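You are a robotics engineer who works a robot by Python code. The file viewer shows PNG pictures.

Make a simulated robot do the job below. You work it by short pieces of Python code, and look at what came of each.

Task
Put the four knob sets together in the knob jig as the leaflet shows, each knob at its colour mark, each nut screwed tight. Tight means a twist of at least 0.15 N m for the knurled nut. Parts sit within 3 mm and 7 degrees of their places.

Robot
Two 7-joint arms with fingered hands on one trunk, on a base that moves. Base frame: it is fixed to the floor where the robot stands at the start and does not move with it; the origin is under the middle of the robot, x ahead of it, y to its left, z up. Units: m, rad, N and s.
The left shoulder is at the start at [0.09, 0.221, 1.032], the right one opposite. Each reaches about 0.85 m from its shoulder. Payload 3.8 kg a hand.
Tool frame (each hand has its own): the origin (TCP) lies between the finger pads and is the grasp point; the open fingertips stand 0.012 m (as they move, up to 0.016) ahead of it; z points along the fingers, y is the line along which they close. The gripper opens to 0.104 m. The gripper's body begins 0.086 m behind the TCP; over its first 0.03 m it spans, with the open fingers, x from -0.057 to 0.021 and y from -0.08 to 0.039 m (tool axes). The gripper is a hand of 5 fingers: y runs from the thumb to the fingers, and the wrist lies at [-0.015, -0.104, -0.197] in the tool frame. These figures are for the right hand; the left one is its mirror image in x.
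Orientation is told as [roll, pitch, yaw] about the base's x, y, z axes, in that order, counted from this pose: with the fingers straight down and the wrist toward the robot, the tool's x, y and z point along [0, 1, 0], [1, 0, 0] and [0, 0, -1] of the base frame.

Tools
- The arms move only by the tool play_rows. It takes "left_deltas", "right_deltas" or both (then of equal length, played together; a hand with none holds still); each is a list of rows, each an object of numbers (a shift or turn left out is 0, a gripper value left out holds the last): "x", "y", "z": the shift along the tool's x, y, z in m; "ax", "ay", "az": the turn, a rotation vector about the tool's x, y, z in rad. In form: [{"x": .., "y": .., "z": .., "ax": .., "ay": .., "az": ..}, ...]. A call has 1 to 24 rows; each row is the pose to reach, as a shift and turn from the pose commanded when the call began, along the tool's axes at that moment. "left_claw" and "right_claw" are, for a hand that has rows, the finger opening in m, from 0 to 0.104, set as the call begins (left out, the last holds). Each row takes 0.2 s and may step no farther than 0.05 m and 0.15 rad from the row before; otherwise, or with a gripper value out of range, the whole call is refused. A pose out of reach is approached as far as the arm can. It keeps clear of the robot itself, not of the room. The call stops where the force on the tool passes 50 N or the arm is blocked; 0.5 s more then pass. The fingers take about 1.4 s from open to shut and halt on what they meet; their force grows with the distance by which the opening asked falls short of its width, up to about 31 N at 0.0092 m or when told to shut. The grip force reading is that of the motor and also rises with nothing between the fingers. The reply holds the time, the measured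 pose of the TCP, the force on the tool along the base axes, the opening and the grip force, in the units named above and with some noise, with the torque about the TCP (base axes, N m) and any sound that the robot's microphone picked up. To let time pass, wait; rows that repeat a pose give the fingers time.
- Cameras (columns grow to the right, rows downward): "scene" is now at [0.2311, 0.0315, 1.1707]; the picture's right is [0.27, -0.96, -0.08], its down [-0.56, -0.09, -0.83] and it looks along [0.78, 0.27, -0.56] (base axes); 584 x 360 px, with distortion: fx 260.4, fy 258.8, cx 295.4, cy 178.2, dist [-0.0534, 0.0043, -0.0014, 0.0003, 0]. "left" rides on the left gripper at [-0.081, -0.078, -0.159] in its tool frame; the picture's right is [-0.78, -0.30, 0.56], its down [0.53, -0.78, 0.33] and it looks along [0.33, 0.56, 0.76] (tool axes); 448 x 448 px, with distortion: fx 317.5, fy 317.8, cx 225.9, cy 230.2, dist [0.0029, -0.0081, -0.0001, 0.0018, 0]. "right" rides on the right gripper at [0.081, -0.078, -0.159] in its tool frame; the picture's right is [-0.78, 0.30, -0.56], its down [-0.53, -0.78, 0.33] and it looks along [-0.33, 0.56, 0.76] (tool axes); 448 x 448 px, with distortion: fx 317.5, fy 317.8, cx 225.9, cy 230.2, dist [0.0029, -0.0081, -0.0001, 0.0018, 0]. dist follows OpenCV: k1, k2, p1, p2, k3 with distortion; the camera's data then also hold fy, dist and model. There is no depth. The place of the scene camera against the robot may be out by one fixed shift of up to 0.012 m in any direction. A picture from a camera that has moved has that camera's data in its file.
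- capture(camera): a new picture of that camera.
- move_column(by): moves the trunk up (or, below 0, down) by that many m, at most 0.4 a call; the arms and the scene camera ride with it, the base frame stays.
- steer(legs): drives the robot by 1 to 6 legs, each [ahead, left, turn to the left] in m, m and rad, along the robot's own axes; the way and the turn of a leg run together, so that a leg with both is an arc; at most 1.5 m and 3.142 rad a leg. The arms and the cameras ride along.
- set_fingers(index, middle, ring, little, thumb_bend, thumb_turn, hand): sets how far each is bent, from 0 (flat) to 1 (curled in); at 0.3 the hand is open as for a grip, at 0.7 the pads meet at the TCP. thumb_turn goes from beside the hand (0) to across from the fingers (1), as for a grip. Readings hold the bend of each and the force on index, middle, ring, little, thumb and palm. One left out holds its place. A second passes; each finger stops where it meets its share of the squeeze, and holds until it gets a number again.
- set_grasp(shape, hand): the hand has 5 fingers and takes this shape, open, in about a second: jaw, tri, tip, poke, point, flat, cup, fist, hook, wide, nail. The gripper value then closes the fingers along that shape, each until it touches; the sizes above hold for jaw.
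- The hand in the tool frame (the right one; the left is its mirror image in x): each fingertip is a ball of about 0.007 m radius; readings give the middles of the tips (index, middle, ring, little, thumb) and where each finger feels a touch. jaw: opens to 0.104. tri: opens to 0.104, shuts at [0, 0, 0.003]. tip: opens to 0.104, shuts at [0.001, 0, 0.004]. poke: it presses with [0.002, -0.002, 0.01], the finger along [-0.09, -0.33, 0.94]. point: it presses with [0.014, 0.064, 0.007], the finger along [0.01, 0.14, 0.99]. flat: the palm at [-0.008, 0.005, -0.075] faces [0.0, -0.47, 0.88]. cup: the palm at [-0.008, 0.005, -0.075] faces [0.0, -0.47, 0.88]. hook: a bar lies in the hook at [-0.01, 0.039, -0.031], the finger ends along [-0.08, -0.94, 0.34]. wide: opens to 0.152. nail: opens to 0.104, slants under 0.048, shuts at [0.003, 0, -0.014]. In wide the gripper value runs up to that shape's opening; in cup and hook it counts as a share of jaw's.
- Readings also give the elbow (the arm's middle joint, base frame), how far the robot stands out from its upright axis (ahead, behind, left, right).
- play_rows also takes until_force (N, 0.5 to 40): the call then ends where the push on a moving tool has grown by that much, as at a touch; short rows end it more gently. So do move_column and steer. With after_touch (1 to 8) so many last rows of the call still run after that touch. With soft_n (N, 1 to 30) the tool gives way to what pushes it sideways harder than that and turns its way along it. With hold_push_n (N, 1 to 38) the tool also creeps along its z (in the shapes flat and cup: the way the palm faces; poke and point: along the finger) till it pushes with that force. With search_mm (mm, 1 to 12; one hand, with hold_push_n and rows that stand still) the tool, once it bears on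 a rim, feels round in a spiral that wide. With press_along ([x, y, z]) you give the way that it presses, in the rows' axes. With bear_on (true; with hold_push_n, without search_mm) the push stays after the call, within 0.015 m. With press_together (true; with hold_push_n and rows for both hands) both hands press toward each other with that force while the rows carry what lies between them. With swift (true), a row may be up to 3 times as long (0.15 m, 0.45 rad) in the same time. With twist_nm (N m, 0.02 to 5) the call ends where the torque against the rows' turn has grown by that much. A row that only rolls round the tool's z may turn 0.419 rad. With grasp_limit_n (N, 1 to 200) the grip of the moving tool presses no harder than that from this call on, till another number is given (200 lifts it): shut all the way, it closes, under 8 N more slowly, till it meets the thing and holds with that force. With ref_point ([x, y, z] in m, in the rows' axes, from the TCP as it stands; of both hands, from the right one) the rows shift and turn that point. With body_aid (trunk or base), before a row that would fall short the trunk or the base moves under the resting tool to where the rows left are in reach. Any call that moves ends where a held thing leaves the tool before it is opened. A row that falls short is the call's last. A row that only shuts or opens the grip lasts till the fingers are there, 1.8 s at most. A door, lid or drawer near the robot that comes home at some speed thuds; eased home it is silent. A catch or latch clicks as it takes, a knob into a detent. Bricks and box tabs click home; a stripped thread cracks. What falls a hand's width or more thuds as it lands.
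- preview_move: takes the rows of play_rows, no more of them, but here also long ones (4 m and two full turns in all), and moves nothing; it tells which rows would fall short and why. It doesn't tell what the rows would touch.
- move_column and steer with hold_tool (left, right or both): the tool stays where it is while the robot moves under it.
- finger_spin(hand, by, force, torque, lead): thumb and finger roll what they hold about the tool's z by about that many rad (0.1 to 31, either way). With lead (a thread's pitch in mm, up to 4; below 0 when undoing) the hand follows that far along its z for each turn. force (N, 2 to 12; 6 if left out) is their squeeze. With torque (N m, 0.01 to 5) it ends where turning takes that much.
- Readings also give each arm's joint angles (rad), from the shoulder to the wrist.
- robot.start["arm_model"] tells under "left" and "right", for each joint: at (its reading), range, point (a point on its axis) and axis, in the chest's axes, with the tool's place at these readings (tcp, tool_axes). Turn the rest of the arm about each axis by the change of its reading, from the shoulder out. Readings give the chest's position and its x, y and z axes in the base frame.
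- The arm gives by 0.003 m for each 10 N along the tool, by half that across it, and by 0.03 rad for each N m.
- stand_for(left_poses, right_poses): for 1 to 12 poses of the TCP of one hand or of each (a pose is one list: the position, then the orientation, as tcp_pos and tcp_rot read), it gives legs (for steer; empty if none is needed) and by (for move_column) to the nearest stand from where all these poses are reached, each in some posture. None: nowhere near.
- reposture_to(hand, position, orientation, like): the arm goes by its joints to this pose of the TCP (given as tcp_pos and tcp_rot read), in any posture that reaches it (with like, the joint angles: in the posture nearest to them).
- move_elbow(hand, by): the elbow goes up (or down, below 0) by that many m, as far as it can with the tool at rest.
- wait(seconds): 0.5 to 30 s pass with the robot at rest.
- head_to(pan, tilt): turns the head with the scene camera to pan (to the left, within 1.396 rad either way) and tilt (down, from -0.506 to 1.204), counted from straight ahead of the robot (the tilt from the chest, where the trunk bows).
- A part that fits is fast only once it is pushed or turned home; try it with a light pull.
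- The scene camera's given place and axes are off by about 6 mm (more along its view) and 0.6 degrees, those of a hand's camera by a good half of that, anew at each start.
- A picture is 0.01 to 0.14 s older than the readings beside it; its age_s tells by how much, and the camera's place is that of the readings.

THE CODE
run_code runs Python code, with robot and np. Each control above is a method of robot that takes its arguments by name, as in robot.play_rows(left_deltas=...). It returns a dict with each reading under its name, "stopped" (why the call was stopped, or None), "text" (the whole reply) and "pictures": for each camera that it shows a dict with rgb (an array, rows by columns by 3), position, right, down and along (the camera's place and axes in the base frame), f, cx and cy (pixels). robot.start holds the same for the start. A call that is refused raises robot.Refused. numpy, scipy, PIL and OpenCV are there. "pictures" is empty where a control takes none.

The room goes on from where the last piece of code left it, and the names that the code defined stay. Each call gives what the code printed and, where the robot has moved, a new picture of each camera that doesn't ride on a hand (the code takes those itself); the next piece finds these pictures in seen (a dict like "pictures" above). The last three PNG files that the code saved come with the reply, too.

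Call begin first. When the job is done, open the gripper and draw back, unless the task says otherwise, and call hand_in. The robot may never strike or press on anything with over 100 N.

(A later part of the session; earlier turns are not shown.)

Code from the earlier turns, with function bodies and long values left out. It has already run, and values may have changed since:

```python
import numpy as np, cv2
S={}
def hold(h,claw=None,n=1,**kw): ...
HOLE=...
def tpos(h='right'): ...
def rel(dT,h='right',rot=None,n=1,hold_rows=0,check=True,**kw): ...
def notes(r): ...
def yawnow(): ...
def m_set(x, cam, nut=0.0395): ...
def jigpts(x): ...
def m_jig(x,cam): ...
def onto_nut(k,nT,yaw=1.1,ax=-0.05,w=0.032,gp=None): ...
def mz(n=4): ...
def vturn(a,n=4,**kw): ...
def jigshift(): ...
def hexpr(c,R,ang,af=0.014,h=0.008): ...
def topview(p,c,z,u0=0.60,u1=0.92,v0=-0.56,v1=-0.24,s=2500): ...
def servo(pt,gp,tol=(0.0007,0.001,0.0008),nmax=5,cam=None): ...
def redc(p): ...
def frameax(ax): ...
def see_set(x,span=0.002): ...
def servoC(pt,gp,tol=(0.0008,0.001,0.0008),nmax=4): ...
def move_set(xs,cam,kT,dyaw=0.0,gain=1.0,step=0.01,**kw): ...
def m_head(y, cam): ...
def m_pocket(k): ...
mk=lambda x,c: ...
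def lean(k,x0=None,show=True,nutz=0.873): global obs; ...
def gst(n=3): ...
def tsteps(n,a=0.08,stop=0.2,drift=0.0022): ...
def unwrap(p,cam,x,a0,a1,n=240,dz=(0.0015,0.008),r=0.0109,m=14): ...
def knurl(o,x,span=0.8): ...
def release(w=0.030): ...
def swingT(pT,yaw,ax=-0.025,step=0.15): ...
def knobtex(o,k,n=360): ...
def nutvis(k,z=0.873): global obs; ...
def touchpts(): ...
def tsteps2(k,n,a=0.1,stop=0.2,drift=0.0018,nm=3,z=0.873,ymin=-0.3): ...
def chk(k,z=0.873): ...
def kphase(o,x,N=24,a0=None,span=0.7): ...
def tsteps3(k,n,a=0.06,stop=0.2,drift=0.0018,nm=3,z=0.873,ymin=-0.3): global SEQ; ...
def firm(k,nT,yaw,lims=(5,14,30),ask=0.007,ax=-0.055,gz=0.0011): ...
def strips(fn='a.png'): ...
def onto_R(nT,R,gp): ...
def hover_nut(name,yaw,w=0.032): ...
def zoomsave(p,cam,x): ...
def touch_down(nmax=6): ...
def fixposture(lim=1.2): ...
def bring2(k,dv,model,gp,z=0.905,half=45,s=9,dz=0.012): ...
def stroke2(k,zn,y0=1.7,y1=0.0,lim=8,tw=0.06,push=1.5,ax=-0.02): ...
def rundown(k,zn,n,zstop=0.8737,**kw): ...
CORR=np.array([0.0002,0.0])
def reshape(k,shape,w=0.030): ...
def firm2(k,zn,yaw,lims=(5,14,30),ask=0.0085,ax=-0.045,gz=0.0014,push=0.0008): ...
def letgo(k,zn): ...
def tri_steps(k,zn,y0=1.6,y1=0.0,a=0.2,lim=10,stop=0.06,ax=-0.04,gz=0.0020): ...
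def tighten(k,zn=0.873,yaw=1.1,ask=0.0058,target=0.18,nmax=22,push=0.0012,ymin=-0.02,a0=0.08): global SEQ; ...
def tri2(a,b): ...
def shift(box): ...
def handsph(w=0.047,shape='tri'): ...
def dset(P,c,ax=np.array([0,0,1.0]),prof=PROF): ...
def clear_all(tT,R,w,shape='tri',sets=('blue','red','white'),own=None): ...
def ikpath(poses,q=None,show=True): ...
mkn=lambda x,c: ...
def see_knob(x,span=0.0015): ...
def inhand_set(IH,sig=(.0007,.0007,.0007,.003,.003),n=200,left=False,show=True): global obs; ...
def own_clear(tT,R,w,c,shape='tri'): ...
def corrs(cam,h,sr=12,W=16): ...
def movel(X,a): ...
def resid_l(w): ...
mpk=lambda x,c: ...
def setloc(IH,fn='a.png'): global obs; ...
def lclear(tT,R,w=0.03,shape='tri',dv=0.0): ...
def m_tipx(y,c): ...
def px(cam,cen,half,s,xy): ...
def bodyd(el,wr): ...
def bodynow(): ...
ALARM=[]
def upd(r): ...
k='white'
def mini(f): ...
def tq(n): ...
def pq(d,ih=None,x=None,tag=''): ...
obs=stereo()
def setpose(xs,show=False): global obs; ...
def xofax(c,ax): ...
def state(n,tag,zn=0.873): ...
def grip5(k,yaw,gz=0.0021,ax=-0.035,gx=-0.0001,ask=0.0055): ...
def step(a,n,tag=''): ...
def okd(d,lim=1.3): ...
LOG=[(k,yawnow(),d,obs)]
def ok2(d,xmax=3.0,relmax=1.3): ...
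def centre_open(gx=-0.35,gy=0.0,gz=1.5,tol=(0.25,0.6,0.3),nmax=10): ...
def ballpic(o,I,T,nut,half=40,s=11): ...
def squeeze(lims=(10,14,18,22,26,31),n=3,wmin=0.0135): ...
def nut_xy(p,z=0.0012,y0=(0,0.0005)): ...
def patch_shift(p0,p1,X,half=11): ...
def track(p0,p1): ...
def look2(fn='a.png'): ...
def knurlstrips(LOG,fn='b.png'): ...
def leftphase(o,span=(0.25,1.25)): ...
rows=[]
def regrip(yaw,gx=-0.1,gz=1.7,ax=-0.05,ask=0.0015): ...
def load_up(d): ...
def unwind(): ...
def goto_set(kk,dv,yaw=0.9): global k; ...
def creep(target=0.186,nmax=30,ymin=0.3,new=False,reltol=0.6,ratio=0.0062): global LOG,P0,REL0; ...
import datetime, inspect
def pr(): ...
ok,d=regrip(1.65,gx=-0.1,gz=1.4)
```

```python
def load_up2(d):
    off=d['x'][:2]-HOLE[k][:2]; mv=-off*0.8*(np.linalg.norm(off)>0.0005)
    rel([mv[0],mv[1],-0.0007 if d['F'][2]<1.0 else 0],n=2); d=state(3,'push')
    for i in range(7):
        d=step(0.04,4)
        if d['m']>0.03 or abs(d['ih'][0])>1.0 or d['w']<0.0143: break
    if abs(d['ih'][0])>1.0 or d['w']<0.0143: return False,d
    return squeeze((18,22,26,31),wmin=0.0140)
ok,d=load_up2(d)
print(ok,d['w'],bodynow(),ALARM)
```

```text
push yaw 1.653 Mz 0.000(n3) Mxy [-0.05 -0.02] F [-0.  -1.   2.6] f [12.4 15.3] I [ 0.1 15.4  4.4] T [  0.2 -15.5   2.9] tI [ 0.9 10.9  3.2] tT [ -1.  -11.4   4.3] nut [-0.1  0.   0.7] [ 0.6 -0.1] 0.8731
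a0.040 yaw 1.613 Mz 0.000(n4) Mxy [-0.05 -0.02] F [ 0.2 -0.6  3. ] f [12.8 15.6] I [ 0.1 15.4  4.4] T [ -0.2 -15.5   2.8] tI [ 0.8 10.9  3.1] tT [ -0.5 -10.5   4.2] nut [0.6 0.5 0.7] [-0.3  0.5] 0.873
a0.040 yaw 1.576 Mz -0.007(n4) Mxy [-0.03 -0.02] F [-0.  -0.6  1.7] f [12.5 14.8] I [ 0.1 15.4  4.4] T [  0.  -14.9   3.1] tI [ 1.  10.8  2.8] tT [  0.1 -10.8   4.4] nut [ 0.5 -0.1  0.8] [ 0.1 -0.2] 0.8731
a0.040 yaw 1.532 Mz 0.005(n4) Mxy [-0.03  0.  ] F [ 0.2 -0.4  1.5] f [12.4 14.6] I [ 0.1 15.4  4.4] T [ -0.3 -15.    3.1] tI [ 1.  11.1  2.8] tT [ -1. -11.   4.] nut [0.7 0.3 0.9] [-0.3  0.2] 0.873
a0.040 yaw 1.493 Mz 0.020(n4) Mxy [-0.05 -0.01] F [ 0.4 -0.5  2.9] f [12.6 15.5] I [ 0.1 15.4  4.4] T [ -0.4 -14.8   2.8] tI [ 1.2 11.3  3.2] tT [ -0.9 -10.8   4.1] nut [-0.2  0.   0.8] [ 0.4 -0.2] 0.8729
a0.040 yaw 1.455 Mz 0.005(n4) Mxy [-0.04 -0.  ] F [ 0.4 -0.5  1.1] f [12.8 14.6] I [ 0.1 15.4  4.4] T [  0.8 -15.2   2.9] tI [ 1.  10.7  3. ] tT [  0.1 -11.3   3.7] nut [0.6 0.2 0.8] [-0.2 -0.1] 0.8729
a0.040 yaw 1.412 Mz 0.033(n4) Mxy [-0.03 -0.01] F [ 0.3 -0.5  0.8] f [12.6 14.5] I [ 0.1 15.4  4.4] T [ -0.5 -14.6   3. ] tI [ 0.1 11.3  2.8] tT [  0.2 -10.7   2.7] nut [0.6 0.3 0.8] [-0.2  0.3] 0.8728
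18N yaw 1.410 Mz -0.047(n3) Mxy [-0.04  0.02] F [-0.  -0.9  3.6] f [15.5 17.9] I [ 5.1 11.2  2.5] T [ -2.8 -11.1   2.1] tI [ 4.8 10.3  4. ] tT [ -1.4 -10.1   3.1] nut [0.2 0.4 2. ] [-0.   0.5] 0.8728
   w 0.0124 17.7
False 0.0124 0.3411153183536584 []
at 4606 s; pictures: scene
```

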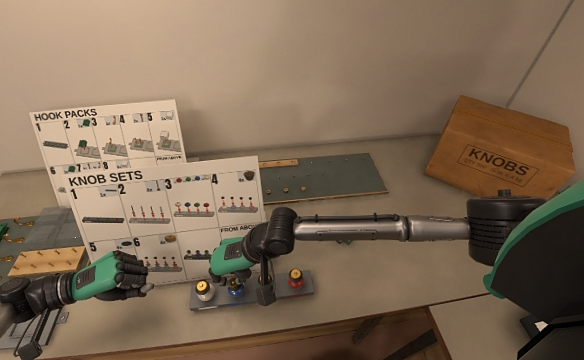

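```python
hold('right',None,n=1,grasp_limit_n=10); d=state(3,'10N')
look2()
```

```text
10N yaw 1.410 Mz 0.003(n3) Mxy [-0.01  0.01] F [ 0.1 -0.3  4.2] f [11.4 10.5] I [ 1.2 10.9  4.3] T [ -0.3 -12.5   2.8] tI [ 1.2 11.3  4.9] tT [  0.4 -11.1   4.2] nut [ 0.8 -0.9  0.7] [-0.7 -0.3] 0.8742
at 4609 s; pictures: scene, a.png
```

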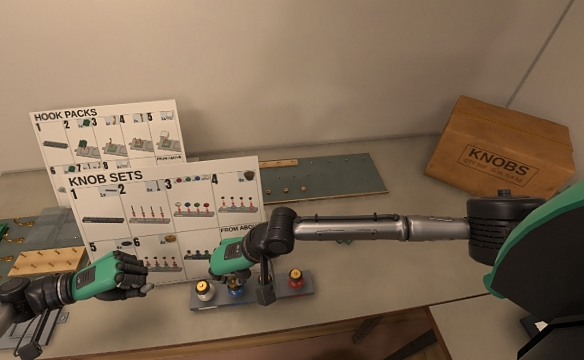

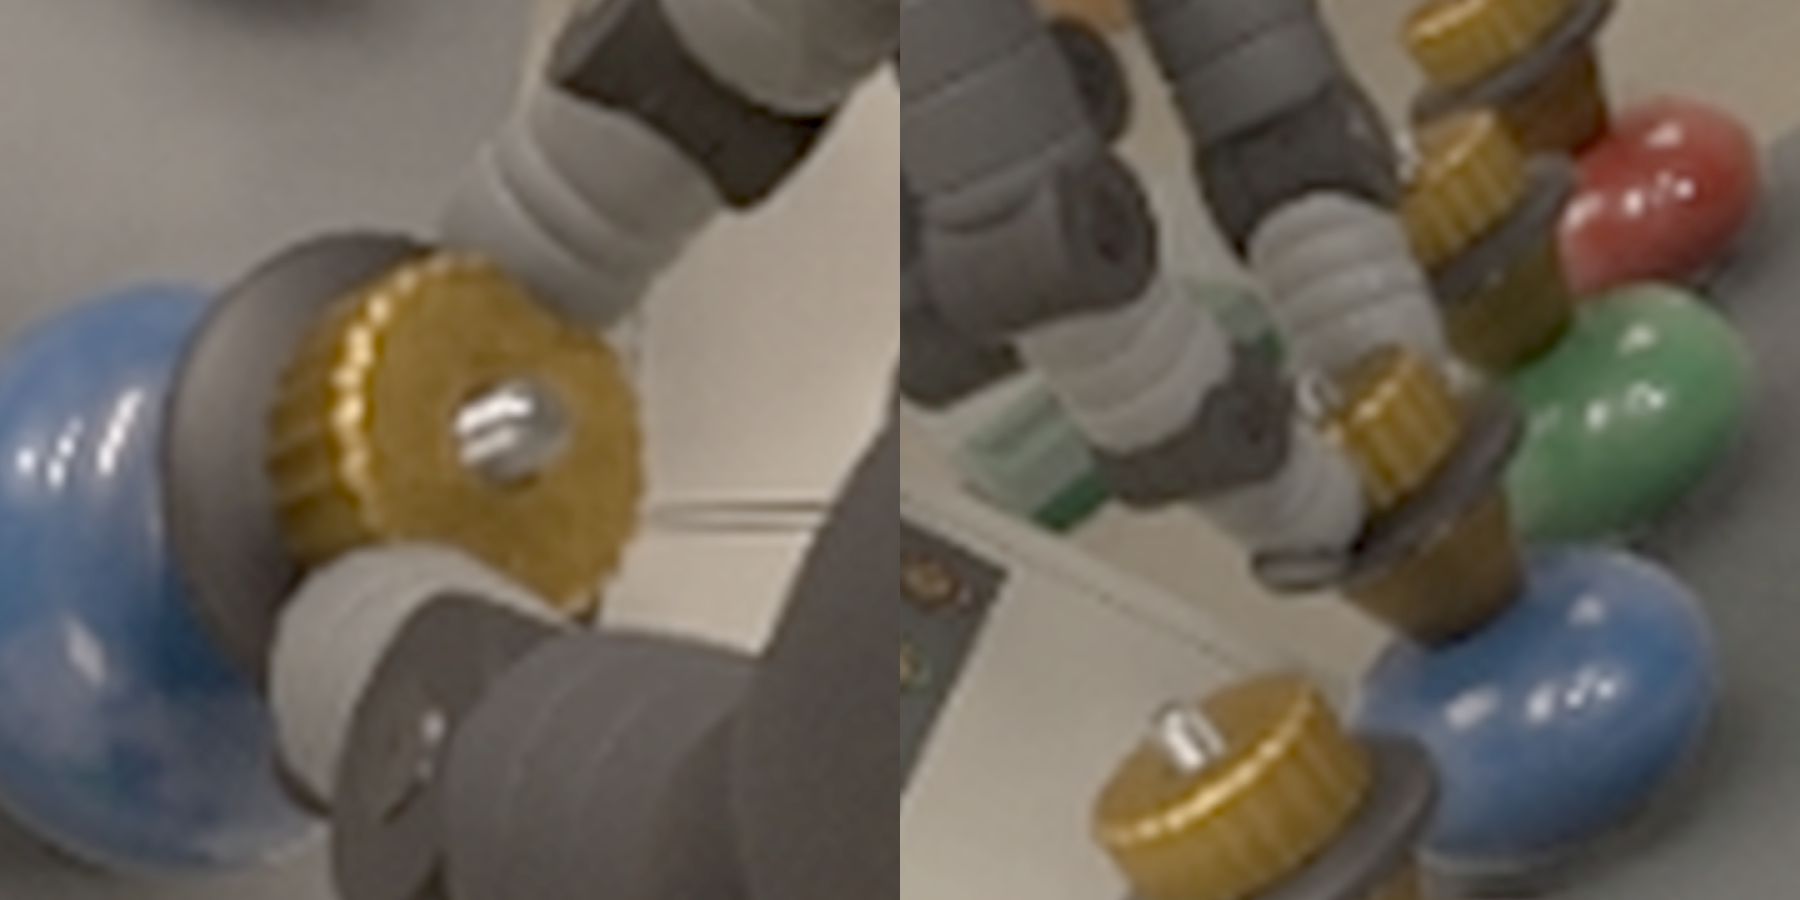

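```python
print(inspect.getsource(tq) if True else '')
for i in range(4):
    d=state(2,'r'); print(d['w'])
```

```text
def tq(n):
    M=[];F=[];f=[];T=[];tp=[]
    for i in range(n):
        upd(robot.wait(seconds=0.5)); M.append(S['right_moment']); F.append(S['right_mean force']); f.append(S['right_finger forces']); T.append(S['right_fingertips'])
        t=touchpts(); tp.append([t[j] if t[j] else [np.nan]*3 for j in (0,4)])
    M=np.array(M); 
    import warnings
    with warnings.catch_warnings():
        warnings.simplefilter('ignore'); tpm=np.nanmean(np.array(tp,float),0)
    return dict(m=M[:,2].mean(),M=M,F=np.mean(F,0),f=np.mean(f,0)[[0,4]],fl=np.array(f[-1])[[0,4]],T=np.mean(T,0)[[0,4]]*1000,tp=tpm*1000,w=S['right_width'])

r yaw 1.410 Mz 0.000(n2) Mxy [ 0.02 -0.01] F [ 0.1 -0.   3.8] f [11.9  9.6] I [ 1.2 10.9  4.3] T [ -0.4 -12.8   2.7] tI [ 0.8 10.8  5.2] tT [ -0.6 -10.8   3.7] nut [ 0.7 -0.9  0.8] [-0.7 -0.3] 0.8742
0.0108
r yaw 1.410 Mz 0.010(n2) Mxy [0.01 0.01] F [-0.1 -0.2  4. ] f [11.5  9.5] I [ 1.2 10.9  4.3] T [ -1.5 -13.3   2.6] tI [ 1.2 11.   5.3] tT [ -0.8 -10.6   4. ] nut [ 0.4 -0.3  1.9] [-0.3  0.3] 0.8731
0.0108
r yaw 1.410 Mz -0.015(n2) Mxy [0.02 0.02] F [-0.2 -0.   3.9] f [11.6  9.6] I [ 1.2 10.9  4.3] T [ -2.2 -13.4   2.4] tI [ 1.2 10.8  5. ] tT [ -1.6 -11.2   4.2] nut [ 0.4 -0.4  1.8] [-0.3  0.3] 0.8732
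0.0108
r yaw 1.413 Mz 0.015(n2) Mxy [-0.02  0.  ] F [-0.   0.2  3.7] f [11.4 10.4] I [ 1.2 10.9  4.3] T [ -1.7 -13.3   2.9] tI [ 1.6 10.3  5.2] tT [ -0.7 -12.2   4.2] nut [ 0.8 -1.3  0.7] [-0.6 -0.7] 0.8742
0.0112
at 4615 s; pictures: scene
```

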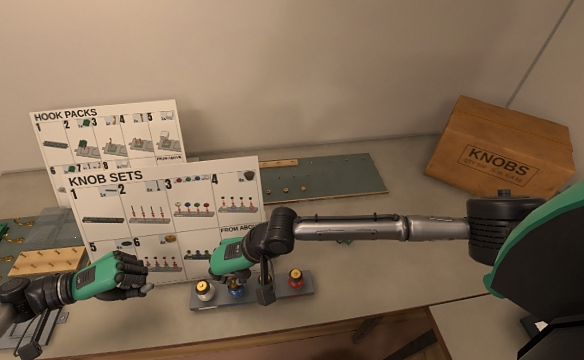

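```python
from PIL import Image
ims=[]
for i in range(6):
    r=robot.capture(camera='right'); im=r['pictures']['right']['rgb']; ims.append(im)
    print(r['time_s'], r['right_width'], r['right_fingertips'][0], r['right_fingertips'][4], r['right_finger forces'], r['right_bend'])
    upd(robot.wait(seconds=0.5))
crop=lambda im: np.array(Image.fromarray(im[150:290,160:300].astype(np.uint8)).resize((560,560),Image.LANCZOS))
rows=[np.hstack([crop(i) for i in ims[:3]]),np.hstack([crop(i) for i in ims[3:]])]
Image.fromarray(np.vstack(rows)).save('a.png')
```

```text
Traceback (most recent call last):
  File "code379", line 5, in <module>
    print(r['time_s'], r['right_width'], r['right_fingertips'][0], r['right_fingertips'][4], r['right_finger forces'], r['right_bend'])
          ~^^^^^^^^^^
KeyError: 'time_s'
at 4615 s; pictures: none, as the robot has not moved
```

```python
ims=[]
for i in range(6):
    r=robot.capture(camera='right'); im=r['pictures']['right']['rgb']; ims.append(im)
    upd(robot.wait(seconds=0.5)); r=S
    print(r['time_s'], r['right_width'], r['right_fingertips'][0], r['right_fingertips'][4], r['right_finger forces'], r['right_bend'])
crop=lambda im: np.array(Image.fromarray(im[150:290,160:300].astype(np.uint8)).resize((560,560),Image.LANCZOS))
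rows=[np.hstack([crop(i) for i in ims[:3]]),np.hstack([crop(i) for i in ims[3:]])]
Image.fromarray(np.vstack(rows)).save('a.png')
```

```text
4615.3 0.0112 [0.0015, 0.0108, 0.0029] [-0.0012, -0.0132, 0.0034] [10.7, 0.0, 0.0, 0.0, 10.8, 0.0] [0.67, 1.0, 1.0, 1.0, 0.66, 1.0]
4615.8 0.0112 [0.0015, 0.0108, 0.0029] [-0.0012, -0.0132, 0.0034] [10.8, 0.1, 0.0, 0.0, 10.7, 0.0] [0.67, 1.0, 1.0, 1.0, 0.66, 1.0]
4616.3 0.0112 [0.0015, 0.0108, 0.0029] [-0.0012, -0.0132, 0.0034] [10.8, 0.0, 0.0, 0.1, 10.8, 0.1] [0.67, 1.0, 1.0, 1.0, 0.66, 1.0]
4616.8 0.0112 [0.0015, 0.0108, 0.0029] [-0.0012, -0.0132, 0.0034] [10.9, 0.0, 0.1, 0.1, 10.7, 0.0] [0.67, 1.0, 1.0, 1.0, 0.66, 1.0]
4617.3 0.0112 [0.0015, 0.0108, 0.0029] [-0.0012, -0.0132, 0.0034] [11.0, 0.0, 0.0, 0.0, 10.7, 0.0] [0.67, 1.0, 1.0, 1.0, 0.66, 1.0]
4617.9 0.0112 [0.0015, 0.0108, 0.0029] [-0.0012, -0.0132, 0.0034] [11.0, 0.0, 0.1, 0.1, 10.7, 0.0] [0.67, 1.0, 1.0, 1.0, 0.66, 1.0]
at 4618 s; pictures: scene, a.png
```

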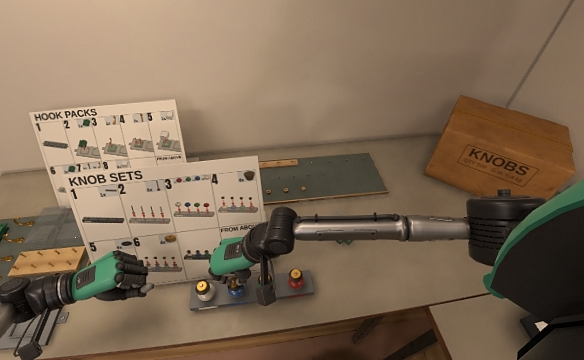

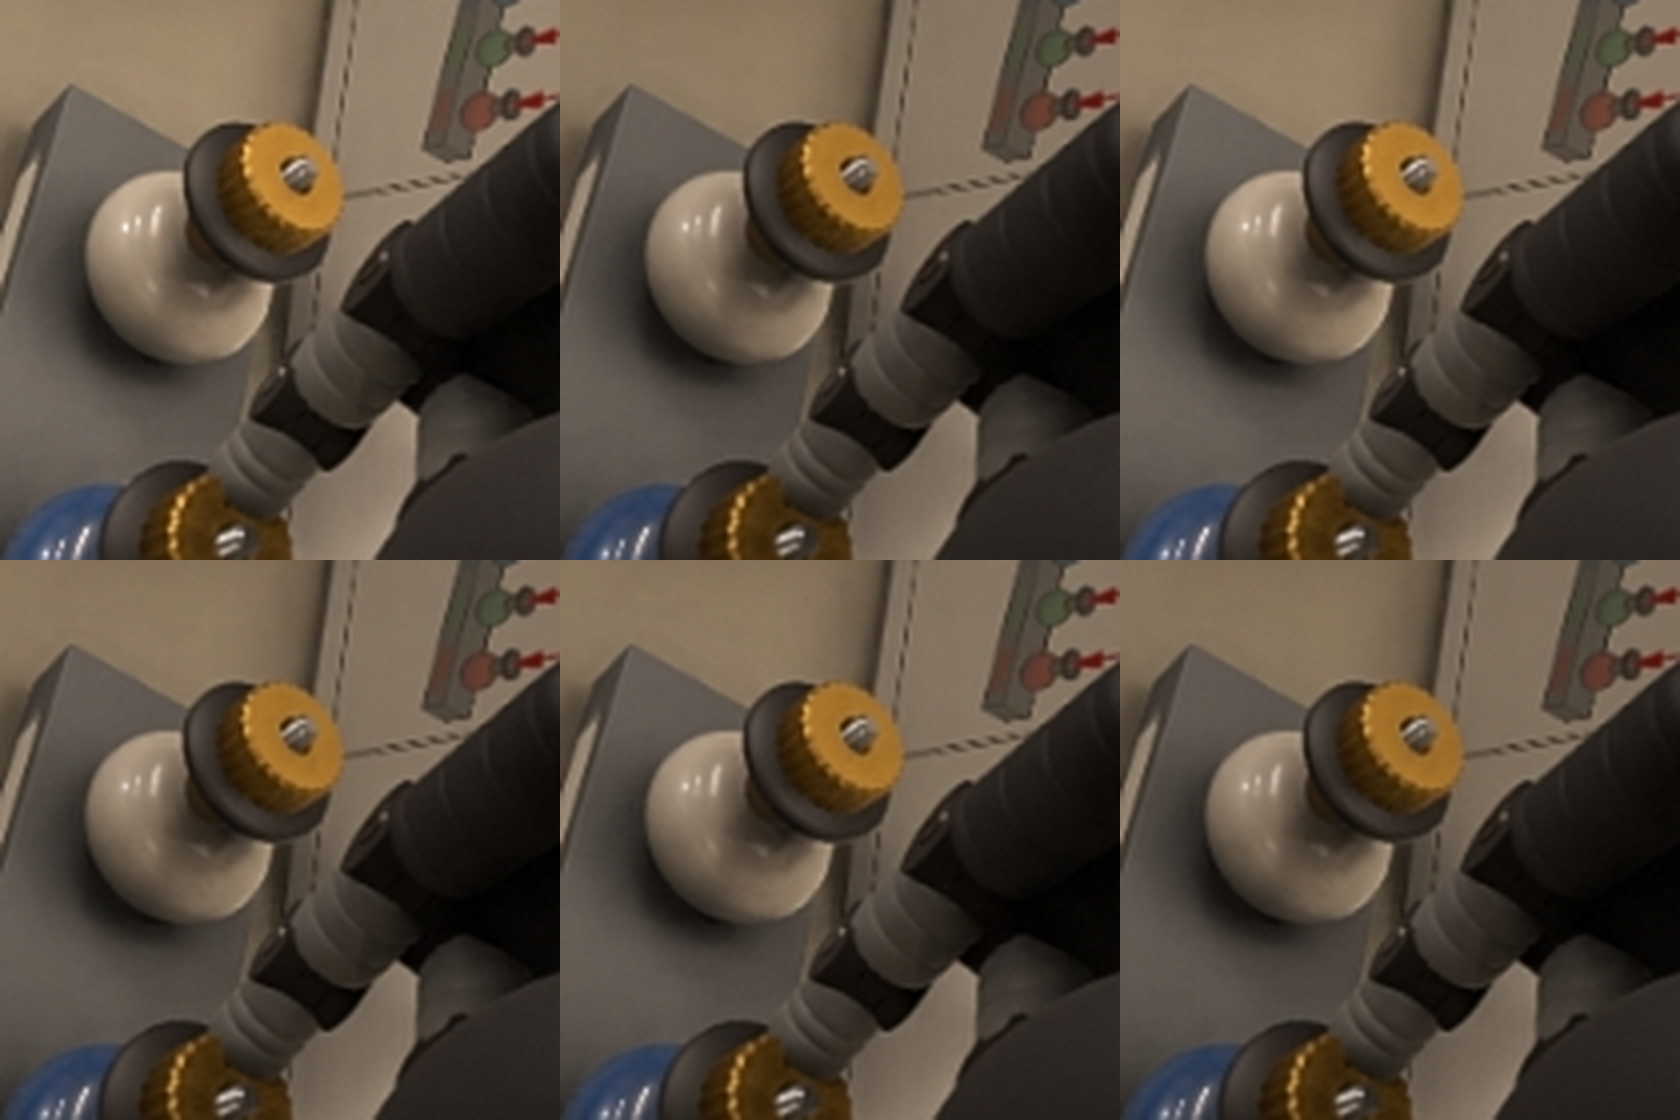

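```python
rel([0,0,0.0007],n=2)
for lim in (7,5,3,2):
    hold('right',None,n=2,grasp_limit_n=lim); d=state(3,'%dN'%lim); print('   w',d['w'],S['right_finger_force'],S['right_bend'])
look2()
```

```text
7N yaw 1.413 Mz -0.017(n3) Mxy [-0.03  0.02] F [ 0.  -0.   3.5] f [8.4 8. ] I [ 1.5 10.8  2.9] T [ -1.2 -13.2   3.4] tI [ 1.1 10.3  4.8] tT [ -1.2 -11.5   5.2] nut [ 0.7 -1.5  0.6] [-0.6 -1. ] 0.8743
   w 0.0111 6.9 [0.67, 1.0, 1.0, 1.0, 0.66, 1.0]
5N yaw 1.413 Mz 0.013(n3) Mxy [-0.02 -0.01] F [-0.1  0.2  4. ] f [5.8 6.5] I [ 0.6 11.8  4. ] T [ -1.2 -13.2   3.4] tI [ 1.3 10.9  5.9] tT [ -1.2 -11.9   5.1] nut [ 0.4 -1.1  0.9] [-0.3 -0.5] 0.8741
   w 0.0102 5.2 [0.66, 1.0, 1.0, 1.0, 0.66, 1.0]
3N yaw 1.413 Mz 0.010(n3) Mxy [-0.04  0.  ] F [-0.  -0.6  3.8] f [3.2 5.7] I [ 0.6 11.8  4. ] T [ -1.2 -13.2   3.4] tI [ 1.2 10.8  4.7] tT [ -1.3 -12.3   6.7] nut [ 0.4 -0.7  1.6] [-0.2 -0.4] 0.8731
   w 0.0114 2.8 [0.66, 0.97, 0.99, 1.0, 0.66, 1.0]
2N yaw 1.413 Mz 0.000(n3) Mxy [-0.03 -0.01] F [ 0.2 -0.5  3.6] f [2.  5.6] I [ 1.8 12.4  4.1] T [ -0.8 -13.5   3.6] tI [ 0.2 11.1  4.4] tT [ -1.3 -13.1   6.7] nut [ 0.4 -0.9  1.5] [-0.1 -0.6] 0.8731
   w 0.0124 1.6 [0.66, 0.96, 0.97, 0.99, 0.66, 1.0]
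at 4630 s; pictures: scene, a.png
```

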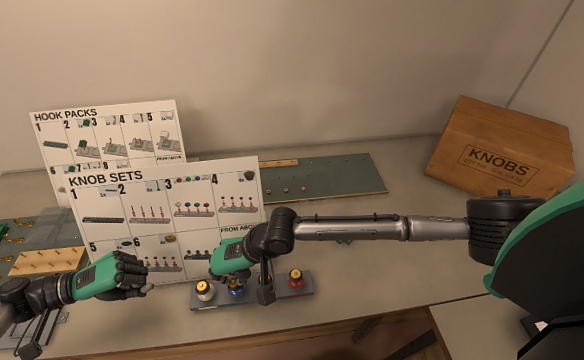

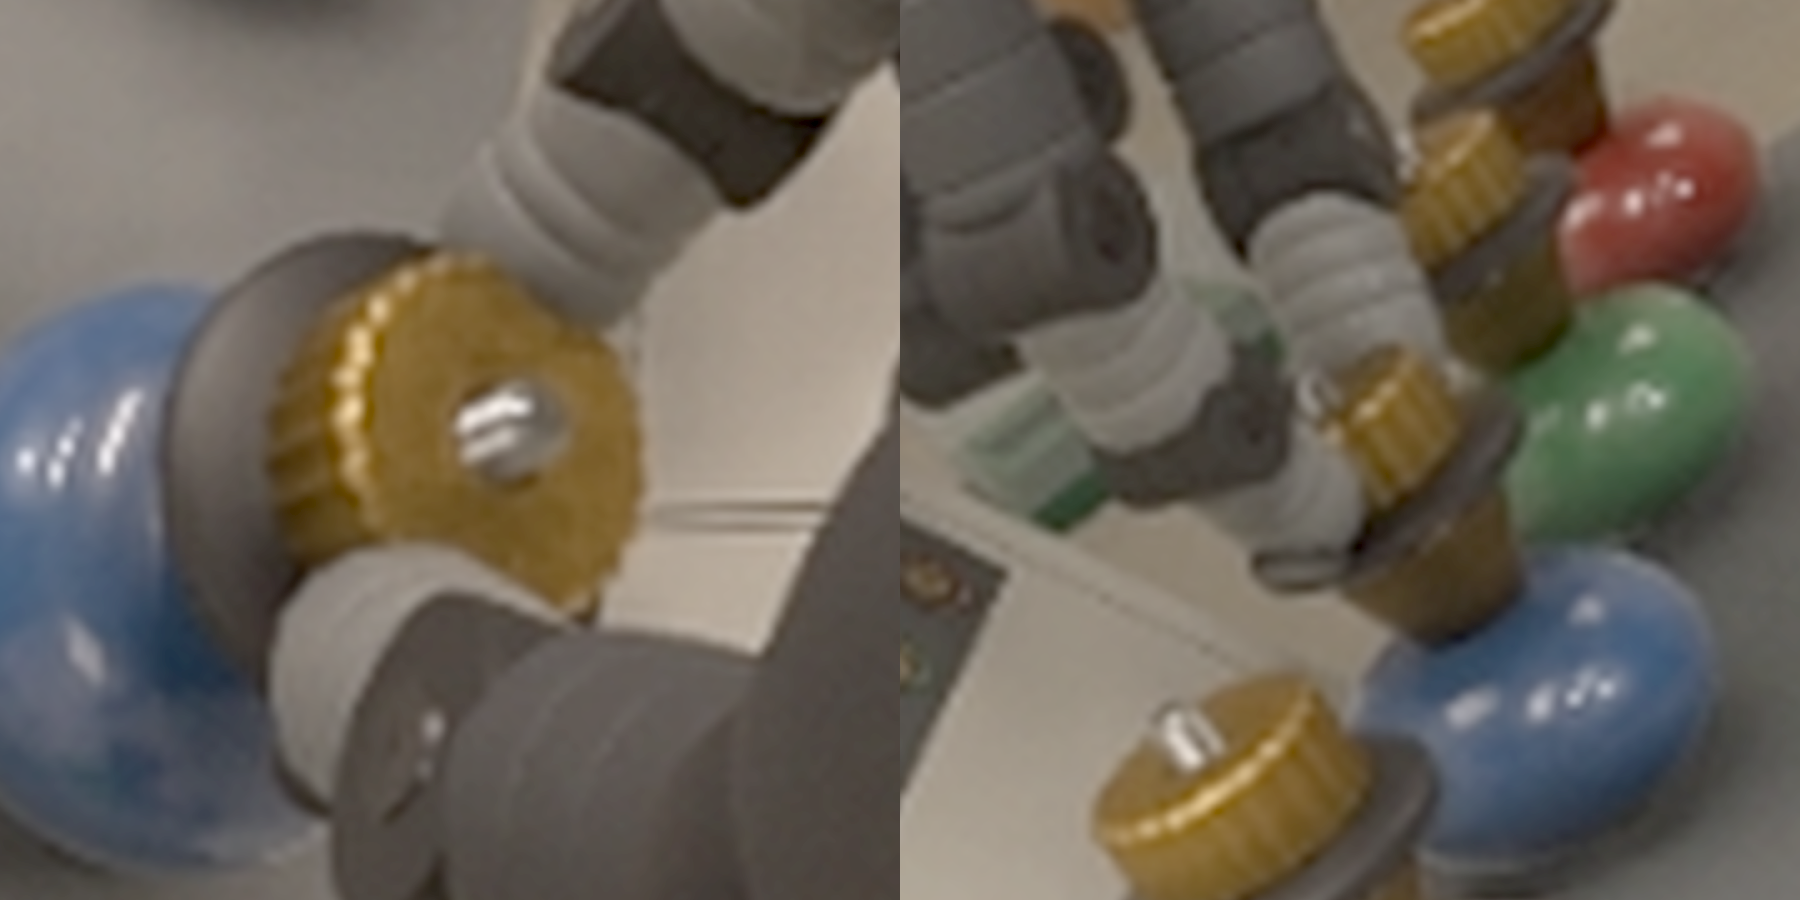

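```python
print(letgo(k,0.873))
out=setpose(np.r_[HOLE[k][:2],0.834,0,0],False)
def looknow():
    global LOG
    keep=LOG; d=state(1,'look'); LOG=[(k,yawnow(),d,obs)]; look2(); LOG=keep
assert np.degrees(np.arccos(out[1][2]))<4
ok,d=regrip(1.60,gx=-0.1,gz=1.7)
print(ok, d['w'], bodynow(), ALARM)
looknow()
```

```text
yaw 1.413 M [ 0.02  -0.02   0.005] F [-0.2 -0.1  0.1] w 0.0294 f 0.0 0.1 0.0 I [ 0.  22.2  4.2] T [  0.7 -23.    2.1] 
    nut in tool [ 0.2 -0.4  1.9] off [ 0.3 -0. ] 0.8726 0.121
(array([ 0.7271, -0.1653,  0.8726,  0.    ,  0.    ]), array([ 0.0002, -0.0004,  0.0019]))
  axis [-0.006  0.003  1.   ] lean 0.4 nut-hole [ 0.1  0.2 51.8] in tool [ 0.4 -0.2  1.8] sc 0.093
nut - wanted, tool mm [-0.3 -0.4 -0.2] 6
open: nut in tool [ 0.   -0.07  1.91] tries 4
5N yaw 1.601 Mz -0.010(n3) Mxy [ 0.   -0.02] F [-0.  -0.1  0.2] f [3.8 4. ] I [ 0.9 15.6  3.9] T [ -0.2 -15.8   2.6] tI [ 1.  11.   4.1] tT [  0.3 -10.    2.9] nut [0.7 0.1 0.7] [-0.1  0.3] 0.8739
False 0.0186 0.361805238961162 []
look yaw 1.601 Mz 0.000(n1) Mxy [ 0.02 -0.01] F [ 0.1  0.3 -0.1] f [3.8 3.9] I [ 0.9 15.6  3.9] T [ -0.2 -15.8   2.6] tI [ 0.6 12.   3.9] tT [-0.5 -9.9  2.8] nut [0.5 0.4 1.6] [0.1 0.7] 0.873
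at 4656 s; pictures: scene, a.png
```

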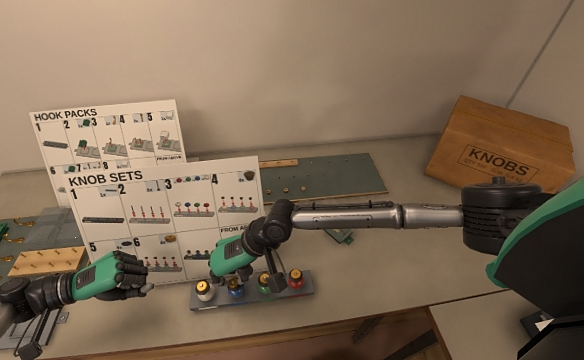

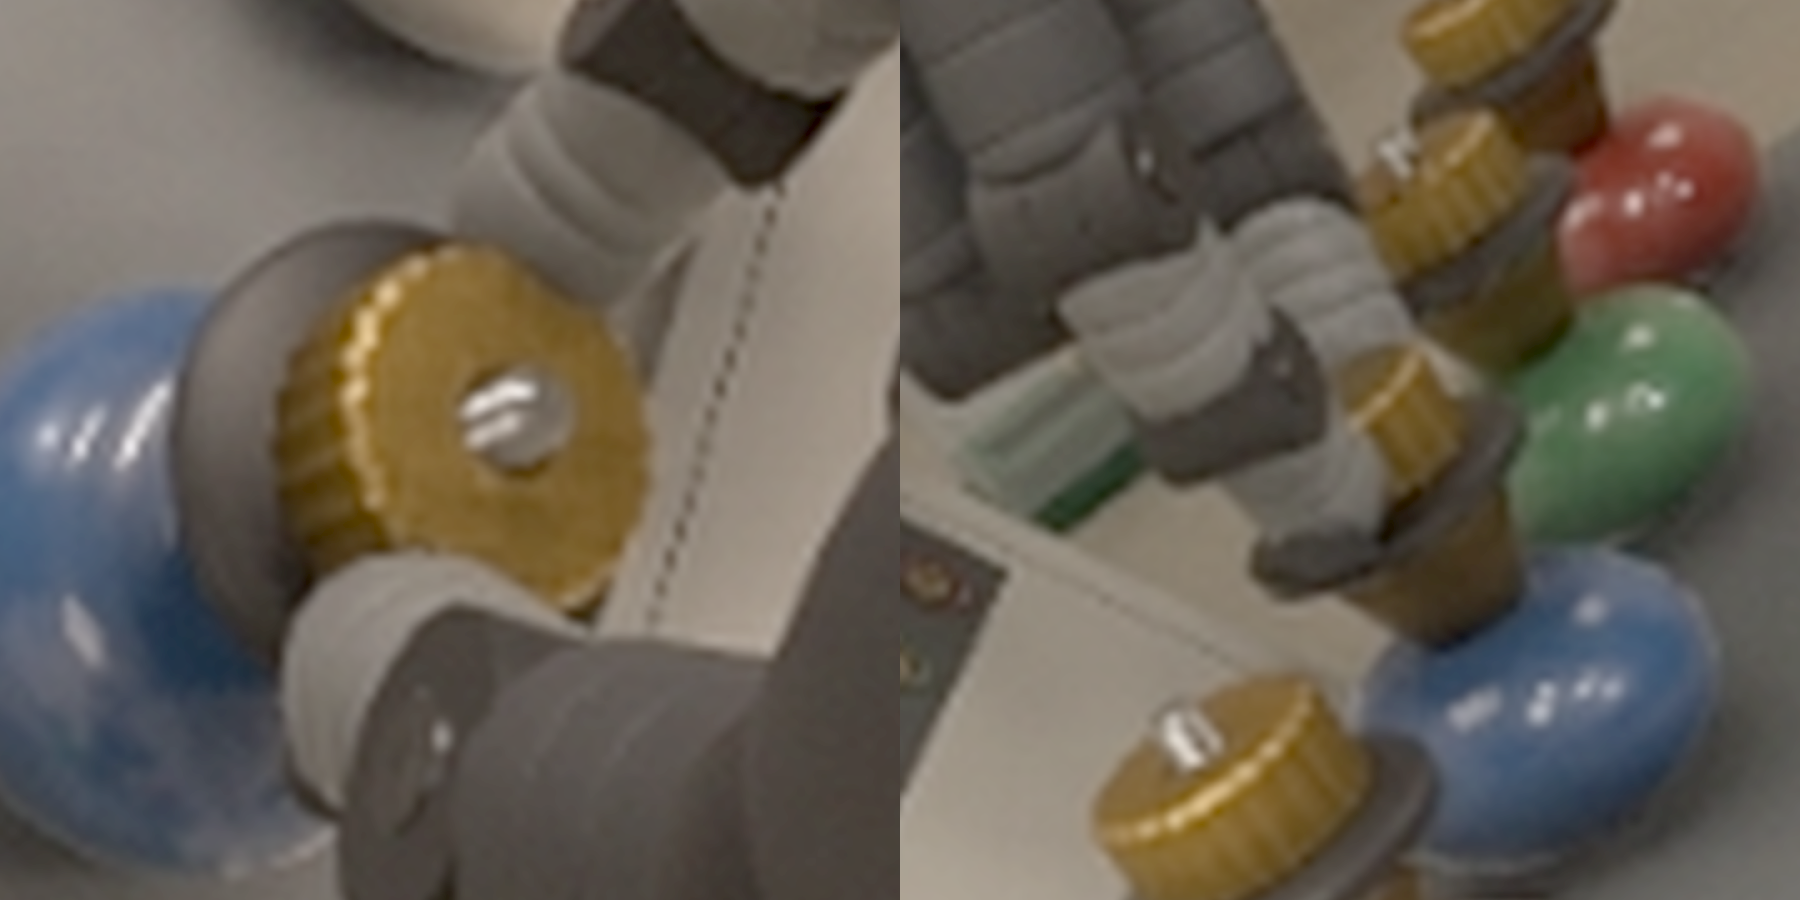

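```python
def sq2(lims,wmin=0.0138,n=2):
    d=None
    for lim in lims:
        hold('right',None,n=1,grasp_limit_n=lim); d=state(n,'%dN'%lim); gap=d['T'][0][1]-d['T'][1][1]; print('   w',d['w'],'gap %.1f'%gap)
        if not (abs(d['ih'][0]-0.25)<1.0 and d['sc']>0.06 and min(d['fl'])>0.7*lim) or gap<26.5: return False,d
    return True,d
ok,d=sq2((8,10,12,14))
print(ok)
```

```text
8N yaw 1.601 Mz -0.005(n2) Mxy [-0.03 -0.02] F [ 0.4  0.  -0.2] f [7.2 7.5] I [-0.2 14.9  2.8] T [  1.4 -16.    3.2] tI [ 1.4 10.7  3.4] tT [-0.4 -9.8  2.6] nut [0.9 0.1 1.2] [-0.4  0.3] 0.8732
   w 0.0186 gap 30.9
10N yaw 1.601 Mz -0.005(n2) Mxy [-0.03  0.01] F [-0.  -0.3 -0.4] f [8.4 8.8] I [-0.2 14.9  2.8] T [ -0.9 -15.7   3.1] tI [ 0.8 11.   3.2] tT [ 0.  -9.6  3. ] nut [0.7 0.1 1.2] [-0.2  0.2] 0.8731
   w 0.0185 gap 30.6
12N yaw 1.601 Mz 0.000(n2) Mxy [-0.   -0.03] F [ 0.  -0.2 -0. ] f [10.2 10.4] I [ 1.  15.   3.5] T [ -0.2 -14.5   3.2] tI [ 0.8 11.2  3. ] tT [ -0.8 -10.2   3.2] nut [ 1.  -0.1  0.6] [-0.4  0.1] 0.8738
   w 0.0177 gap 29.5
14N yaw 1.601 Mz 0.025(n2) Mxy [0.   0.02] F [-0.  -0.4  0.1] f [11.7 12.1] I [ 0.  15.5  4.1] T [  0.9 -15.    3.4] tI [ 1.4 11.4  4.4] tT [  0.  -10.    3.2] nut [ 0.9 -0.1  0.7] [-0.3 -0. ] 0.8738
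   w 0.0162 gap 30.5
True
at 4664 s; pictures: scene
```

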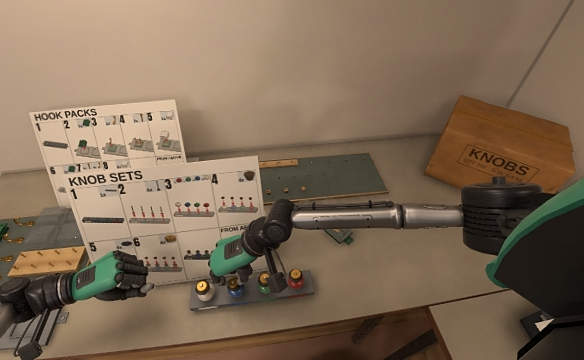

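```python
def regrip2(yaw,gx=-0.35,gz=1.7,ax=-0.05,ask=0.0015,tries=4,win=(-0.35,0.5)):
    nT=np.r_[HOLE[k][:2]+CORR,0.873]
    if tpos()[2]<0.885 and abs(yawnow()-yaw)>0.02: swingT(np.r_[nT[:2],0.8765],yaw,ax=ax)
    onto_nut(k,nT,yaw=yaw,ax=ax,w=0.030,gp=np.array([gx/1000,-0.0001,gz/1000]))
    for t in range(tries):
        centre_open(gx=gx,gz=gz)
        hold('right',ask,n=3,grasp_limit_n=5); d=state(2,'5N')
        xs=[d['ih']]+[nutvis(k,0.873)[1]*1000 for _ in range(3)]; xm=np.mean(xs,0); print('   mean nut',np.round(xm,2))
        if win[0]<xm[0]<win[1]: return sq2((8,11,14))
        hold('right',0.030,n=2,grasp_limit_n=200); gx-=0.5*(xm[0]-0.1)
    return False,d
hold('right',None,n=1,grasp_limit_n=6)
print(letgo(k,0.873))
ok,d=regrip2(1.60)
print(ok)
```

```text
yaw 1.601 M [-0.005  0.02   0.   ] F [-0.  -0.2  0. ] w 0.0301 f 0.0 0.1 0.0 I [ 0.9 22.7  4.1] T [  0.1 -23.5   3.1] 
    nut in tool [0.1 0.1 2. ] off [0.5 0.4] 0.8725 0.119
(array([ 0.7273, -0.1649,  0.8725,  0.    ,  0.    ]), array([0.0001, 0.0001, 0.002 ]))
nut - wanted, tool mm [ 0.  -0.1  0.2] 5
open: nut in tool [-0.47 -0.08  1.97] tries 1
5N yaw 1.601 Mz -0.010(n2) Mxy [-0.01  0.  ] F [-0.1  0.2 -0.1] f [5.2 5.2] I [ 0.1 14.6  3.8] T [  0.  -16.7   2.5] tI [1.  8.6 4. ] tT [ -0.5 -12.3   3.4] nut [-0.  -1.5  1.2] [ 0.  -1.2] 0.8732
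   mean nut [ 0.19 -1.11  1.15]
8N yaw 1.601 Mz 0.020(n2) Mxy [-0.02 -0.02] F [0.3 0.1 0.3] f [8.1 8. ] I [ 1.2 14.5  4.9] T [  0.6 -16.    3.3] tI [ 1.4 10.2  4. ] tT [ -0.1 -11.1   2.9] nut [ 0.5 -0.9  1.5] [-0.2 -0.6] 0.8731
   w 0.0124 gap 30.5
11N yaw 1.601 Mz -0.020(n2) Mxy [-0.01  0.  ] F [0.2 0.4 0.4] f [11.2 11.2] I [ 1.6 14.   4.1] T [  0. -16.   3.] tI [ 0.6 10.   3.8] tT [ -0.1 -10.8   2.8] nut [ 0.6 -1.1  1.3] [-0.4 -0.8] 0.8731
   w 0.0135 gap 30.0
14N yaw 1.601 Mz 0.000(n2) Mxy [ 0.   -0.02] F [ 0.6  0.  -0.3] f [14.4 14.2] I [-0.3 14.3  3.4] T [  0. -16.   3.] tI [ 1.5 10.   4.1] tT [  0.3 -11.    3.3] nut [ 0.4 -0.9  1.2] [-0.2 -0.6] 0.8731
   w 0.0138 gap 30.3
True
at 4689 s; pictures: scene
```

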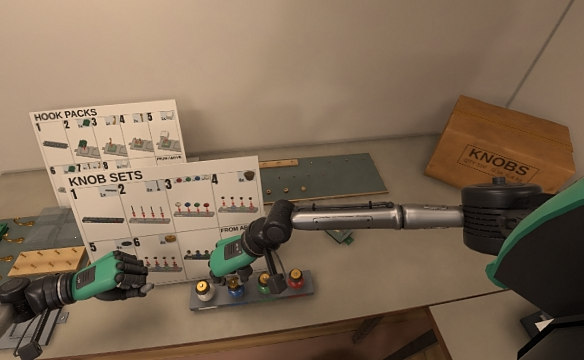

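```python
gapof=lambda d: d['T'][0][1]-d['T'][1][1]
def load_up3(d,lims=(16,18,20,22,24,26,28,31)):
    off=d['x'][:2]-HOLE[k][:2]; mv=-off*0.8*(np.linalg.norm(off)>0.0005)
    rel([mv[0],mv[1],-0.0006 if d['F'][2]<1.0 else 0],n=2); d=state(3,'push')
    if gapof(d)<26.5: return False,d
    for i in range(7):
        d=step(0.04,4)
        if d['m']>0.025 or abs(d['ih'][0]-0.2)>1.0 or gapof(d)<26.5: break
    if abs(d['ih'][0]-0.2)>1.0 or gapof(d)<26.5: return False,d
    return sq2(lims)
ok,d=load_up3(d)
print(ok,bodynow(),ALARM)
```

```text
push yaw 1.601 Mz 0.000(n3) Mxy [ 0. -0.] F [-0.3  0.3  0.5] f [14.4 14.5] I [-0.3 14.3  3.4] T [ -0.2 -16.1   2.8] tI [ 0.7 10.1  4. ] tT [  0.  -10.9   3. ] nut [ 0.2 -0.6  1.2] [-0.  -0.3] 0.8732
a0.040 yaw 1.560 Mz -0.007(n4) Mxy [-0.01  0.02] F [0.1 0.1 0.9] f [14.5 14.6] I [-0.3 14.3  3.4] T [ -1.4 -16.7   3.3] tI [-0.2 10.4  3.9] tT [ -1.2 -11.    3.3] nut [-0.  -0.9  0.8] [ 0.5 -0.3] 0.8731
a0.040 yaw 1.519 Mz -0.018(n4) Mxy [0.   0.01] F [0.3 0.1 2.7] f [13.6 13.2] I [ 0.8 10.   4.1] T [ -0.1 -13.9   2.2] tI [ 1.3 10.   4.9] tT [ -0.1 -12.    3.9] nut [ 0.4 -0.8  2.5] [0.1 0.2] 0.8727
False 0.3529428397564759 []
at 4698 s; pictures: scene
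```

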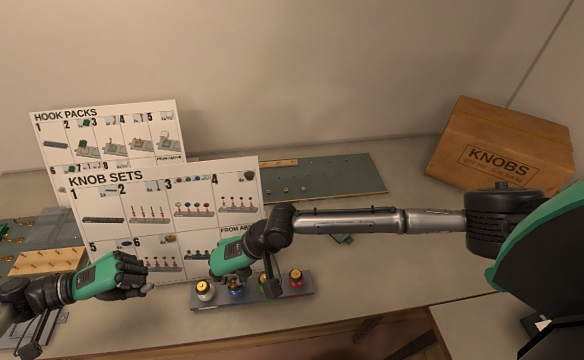

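```python
hold('right',None,n=1,grasp_limit_n=13)
res=creep(new=True,target=0.085,nmax=12,ymin=0.3,reltol=0.7,ratio=0.0068)
print(res); d=state(3,'end'); look2()
```

```text
start yaw 1.519 Mz -0.020(n3) Mxy [0.02 0.  ] F [0.4 0.1 2.6] f [13.1 13.1] I [1.1 9.3 2.3] T [ -0.1 -13.9   2.2] tI [ 1.1 10.3  3.6] tT [ -0.2 -12.3   4. ] nut [ 0.3 -1.1  2.2] [ 0.1 -0.3] 0.8727
   rel0 0.9
yaw 1.460 Mz 0.005 F [ 0.4 -0.7  3.5] f [12. 14.] nut [ 2.02 -1.08] dI [ 1.14 -0.3 ] dT [0.81 0.07] rel 1.04 tz [4.2 4.6] 
yaw 1.396 Mz -0.007 F [ 0.2 -0.2  3.8] f [14.3 12.7] nut [ 1.  -0.7] dI [ 0.17 -1.09] dT [0.13 0.2 ] rel 0.84 tz [5.4 4.8] 
yaw 1.341 Mz 0.043 F [-0.1  0.1  3.7] f [13.8 12.8] nut [ 0.74 -2.  ] dI [ 0.28 -1.41] dT [-0.34 -0.21] rel 0.77 tz [4.5 5.1] 
yaw 1.303 Mz 0.069 F [0.4 0.2 3.4] f [13.7 13.3] nut [2.55 0.09] dI [ 0.27 -1.43] dT [ 0.25 -0.25] rel 2.29 tz [4.5 5. ] 
('drift', np.float64(0.06875))
end yaw 1.303 Mz 0.083(n3) Mxy [-0.05 -0.01] F [0.5 0.2 3.3] f [13.7 13.6] I [0.9 9.5 4. ] T [  0.4 -13.5   3. ] tI [1.1 9.5 3.7] tT [  0.7 -13.    4.8] nut [ 0.6 -2.3  2.4] [-0.3 -1.1] 0.8729
at 4718 s; pictures: scene, a.png
```

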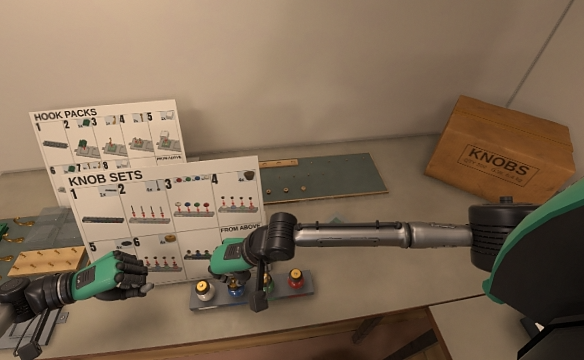

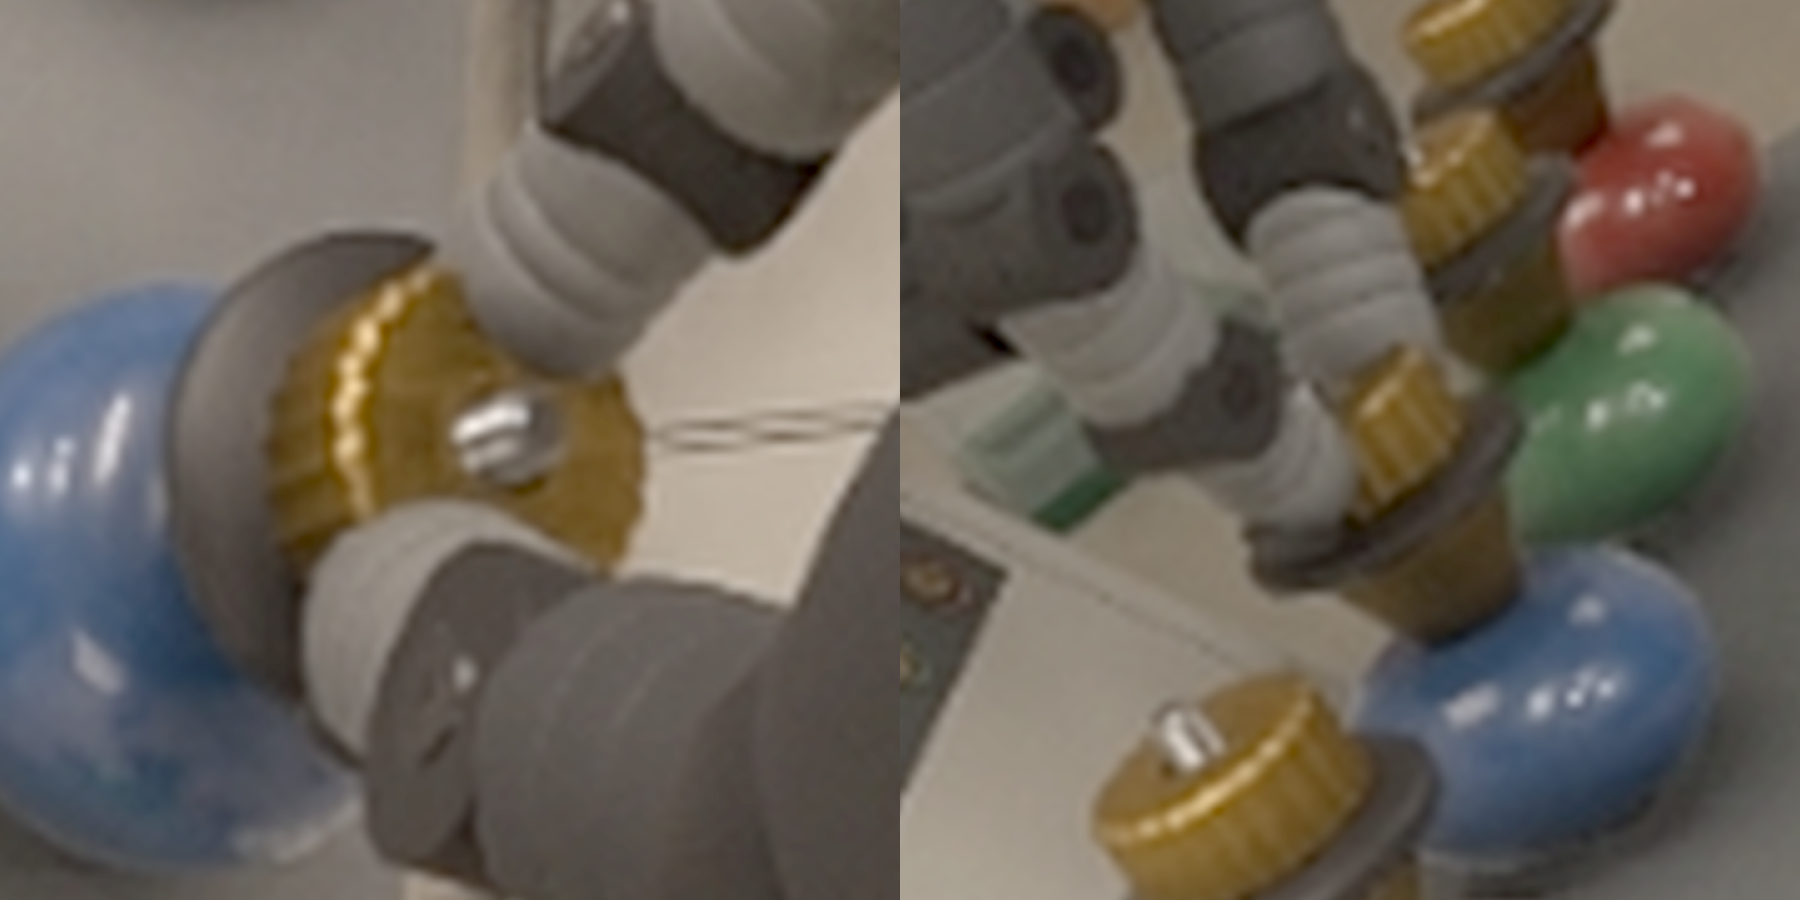

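```python
def creepB(nmax=6,a=0.04,n=5,target=0.183,ymin=0.3,x0=0.4,xt=0.9,mmax=None):
    ms=[]
    for i in range(nmax):
        if yawnow()-a<ymin or bodynow()<0.21: return 'range',ms
        d=step(a,n); ms.append(d['m'])
        if abs(d['ih'][0]-x0)>xt:
            xs=np.mean([nutvis(k,0.873)[1][0]*1000 for _ in range(3)]); print('   again x %.2f'%xs)
            if abs(xs-x0)>xt: return 'drift',ms
        if gapof(d)<20.5 or d['F'][2]>7 or min(d['fl'])<0.7*min(S['right_finger_force'],31) or ALARM: return 'grip',ms
        if len(ms)>=3 and np.mean(ms[-3:])>=target: return 'tight',ms
        if mmax and len(ms)>=2 and np.mean(ms[-2:])>=mmax: return 'mmax',ms
    return 'n',ms
print(creepB(6,mmax=0.11)); look2()
```

```text
a0.040 yaw 1.263 Mz 0.098(n5) Mxy [-0.07  0.  ] F [0.8 0.1 3.2] f [13.1 14.6] I [0.9 9.5 4. ] T [  0.4 -13.5   3. ] tI [0.9 8.8 4.1] tT [  1.1 -13.8   5.9] nut [ 0.7 -2.4  2.6] [-0.4 -1.1] 0.8727
a0.040 yaw 1.227 Mz 0.136(n5) Mxy [-0.09 -0.01] F [ 1.3 -0.   3. ] f [13.  15.9] I [0.8 9.4 3.7] T [  0.4 -13.5   3. ] tI [1.3 8.7 3.4] tT [  1.4 -14.3   6.3] nut [ 1.  -2.5  2.7] [-0.5 -1. ] 0.8728
('mmax', [np.float64(0.098), np.float64(0.136)])
at 4725 s; pictures: scene, a.png
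```

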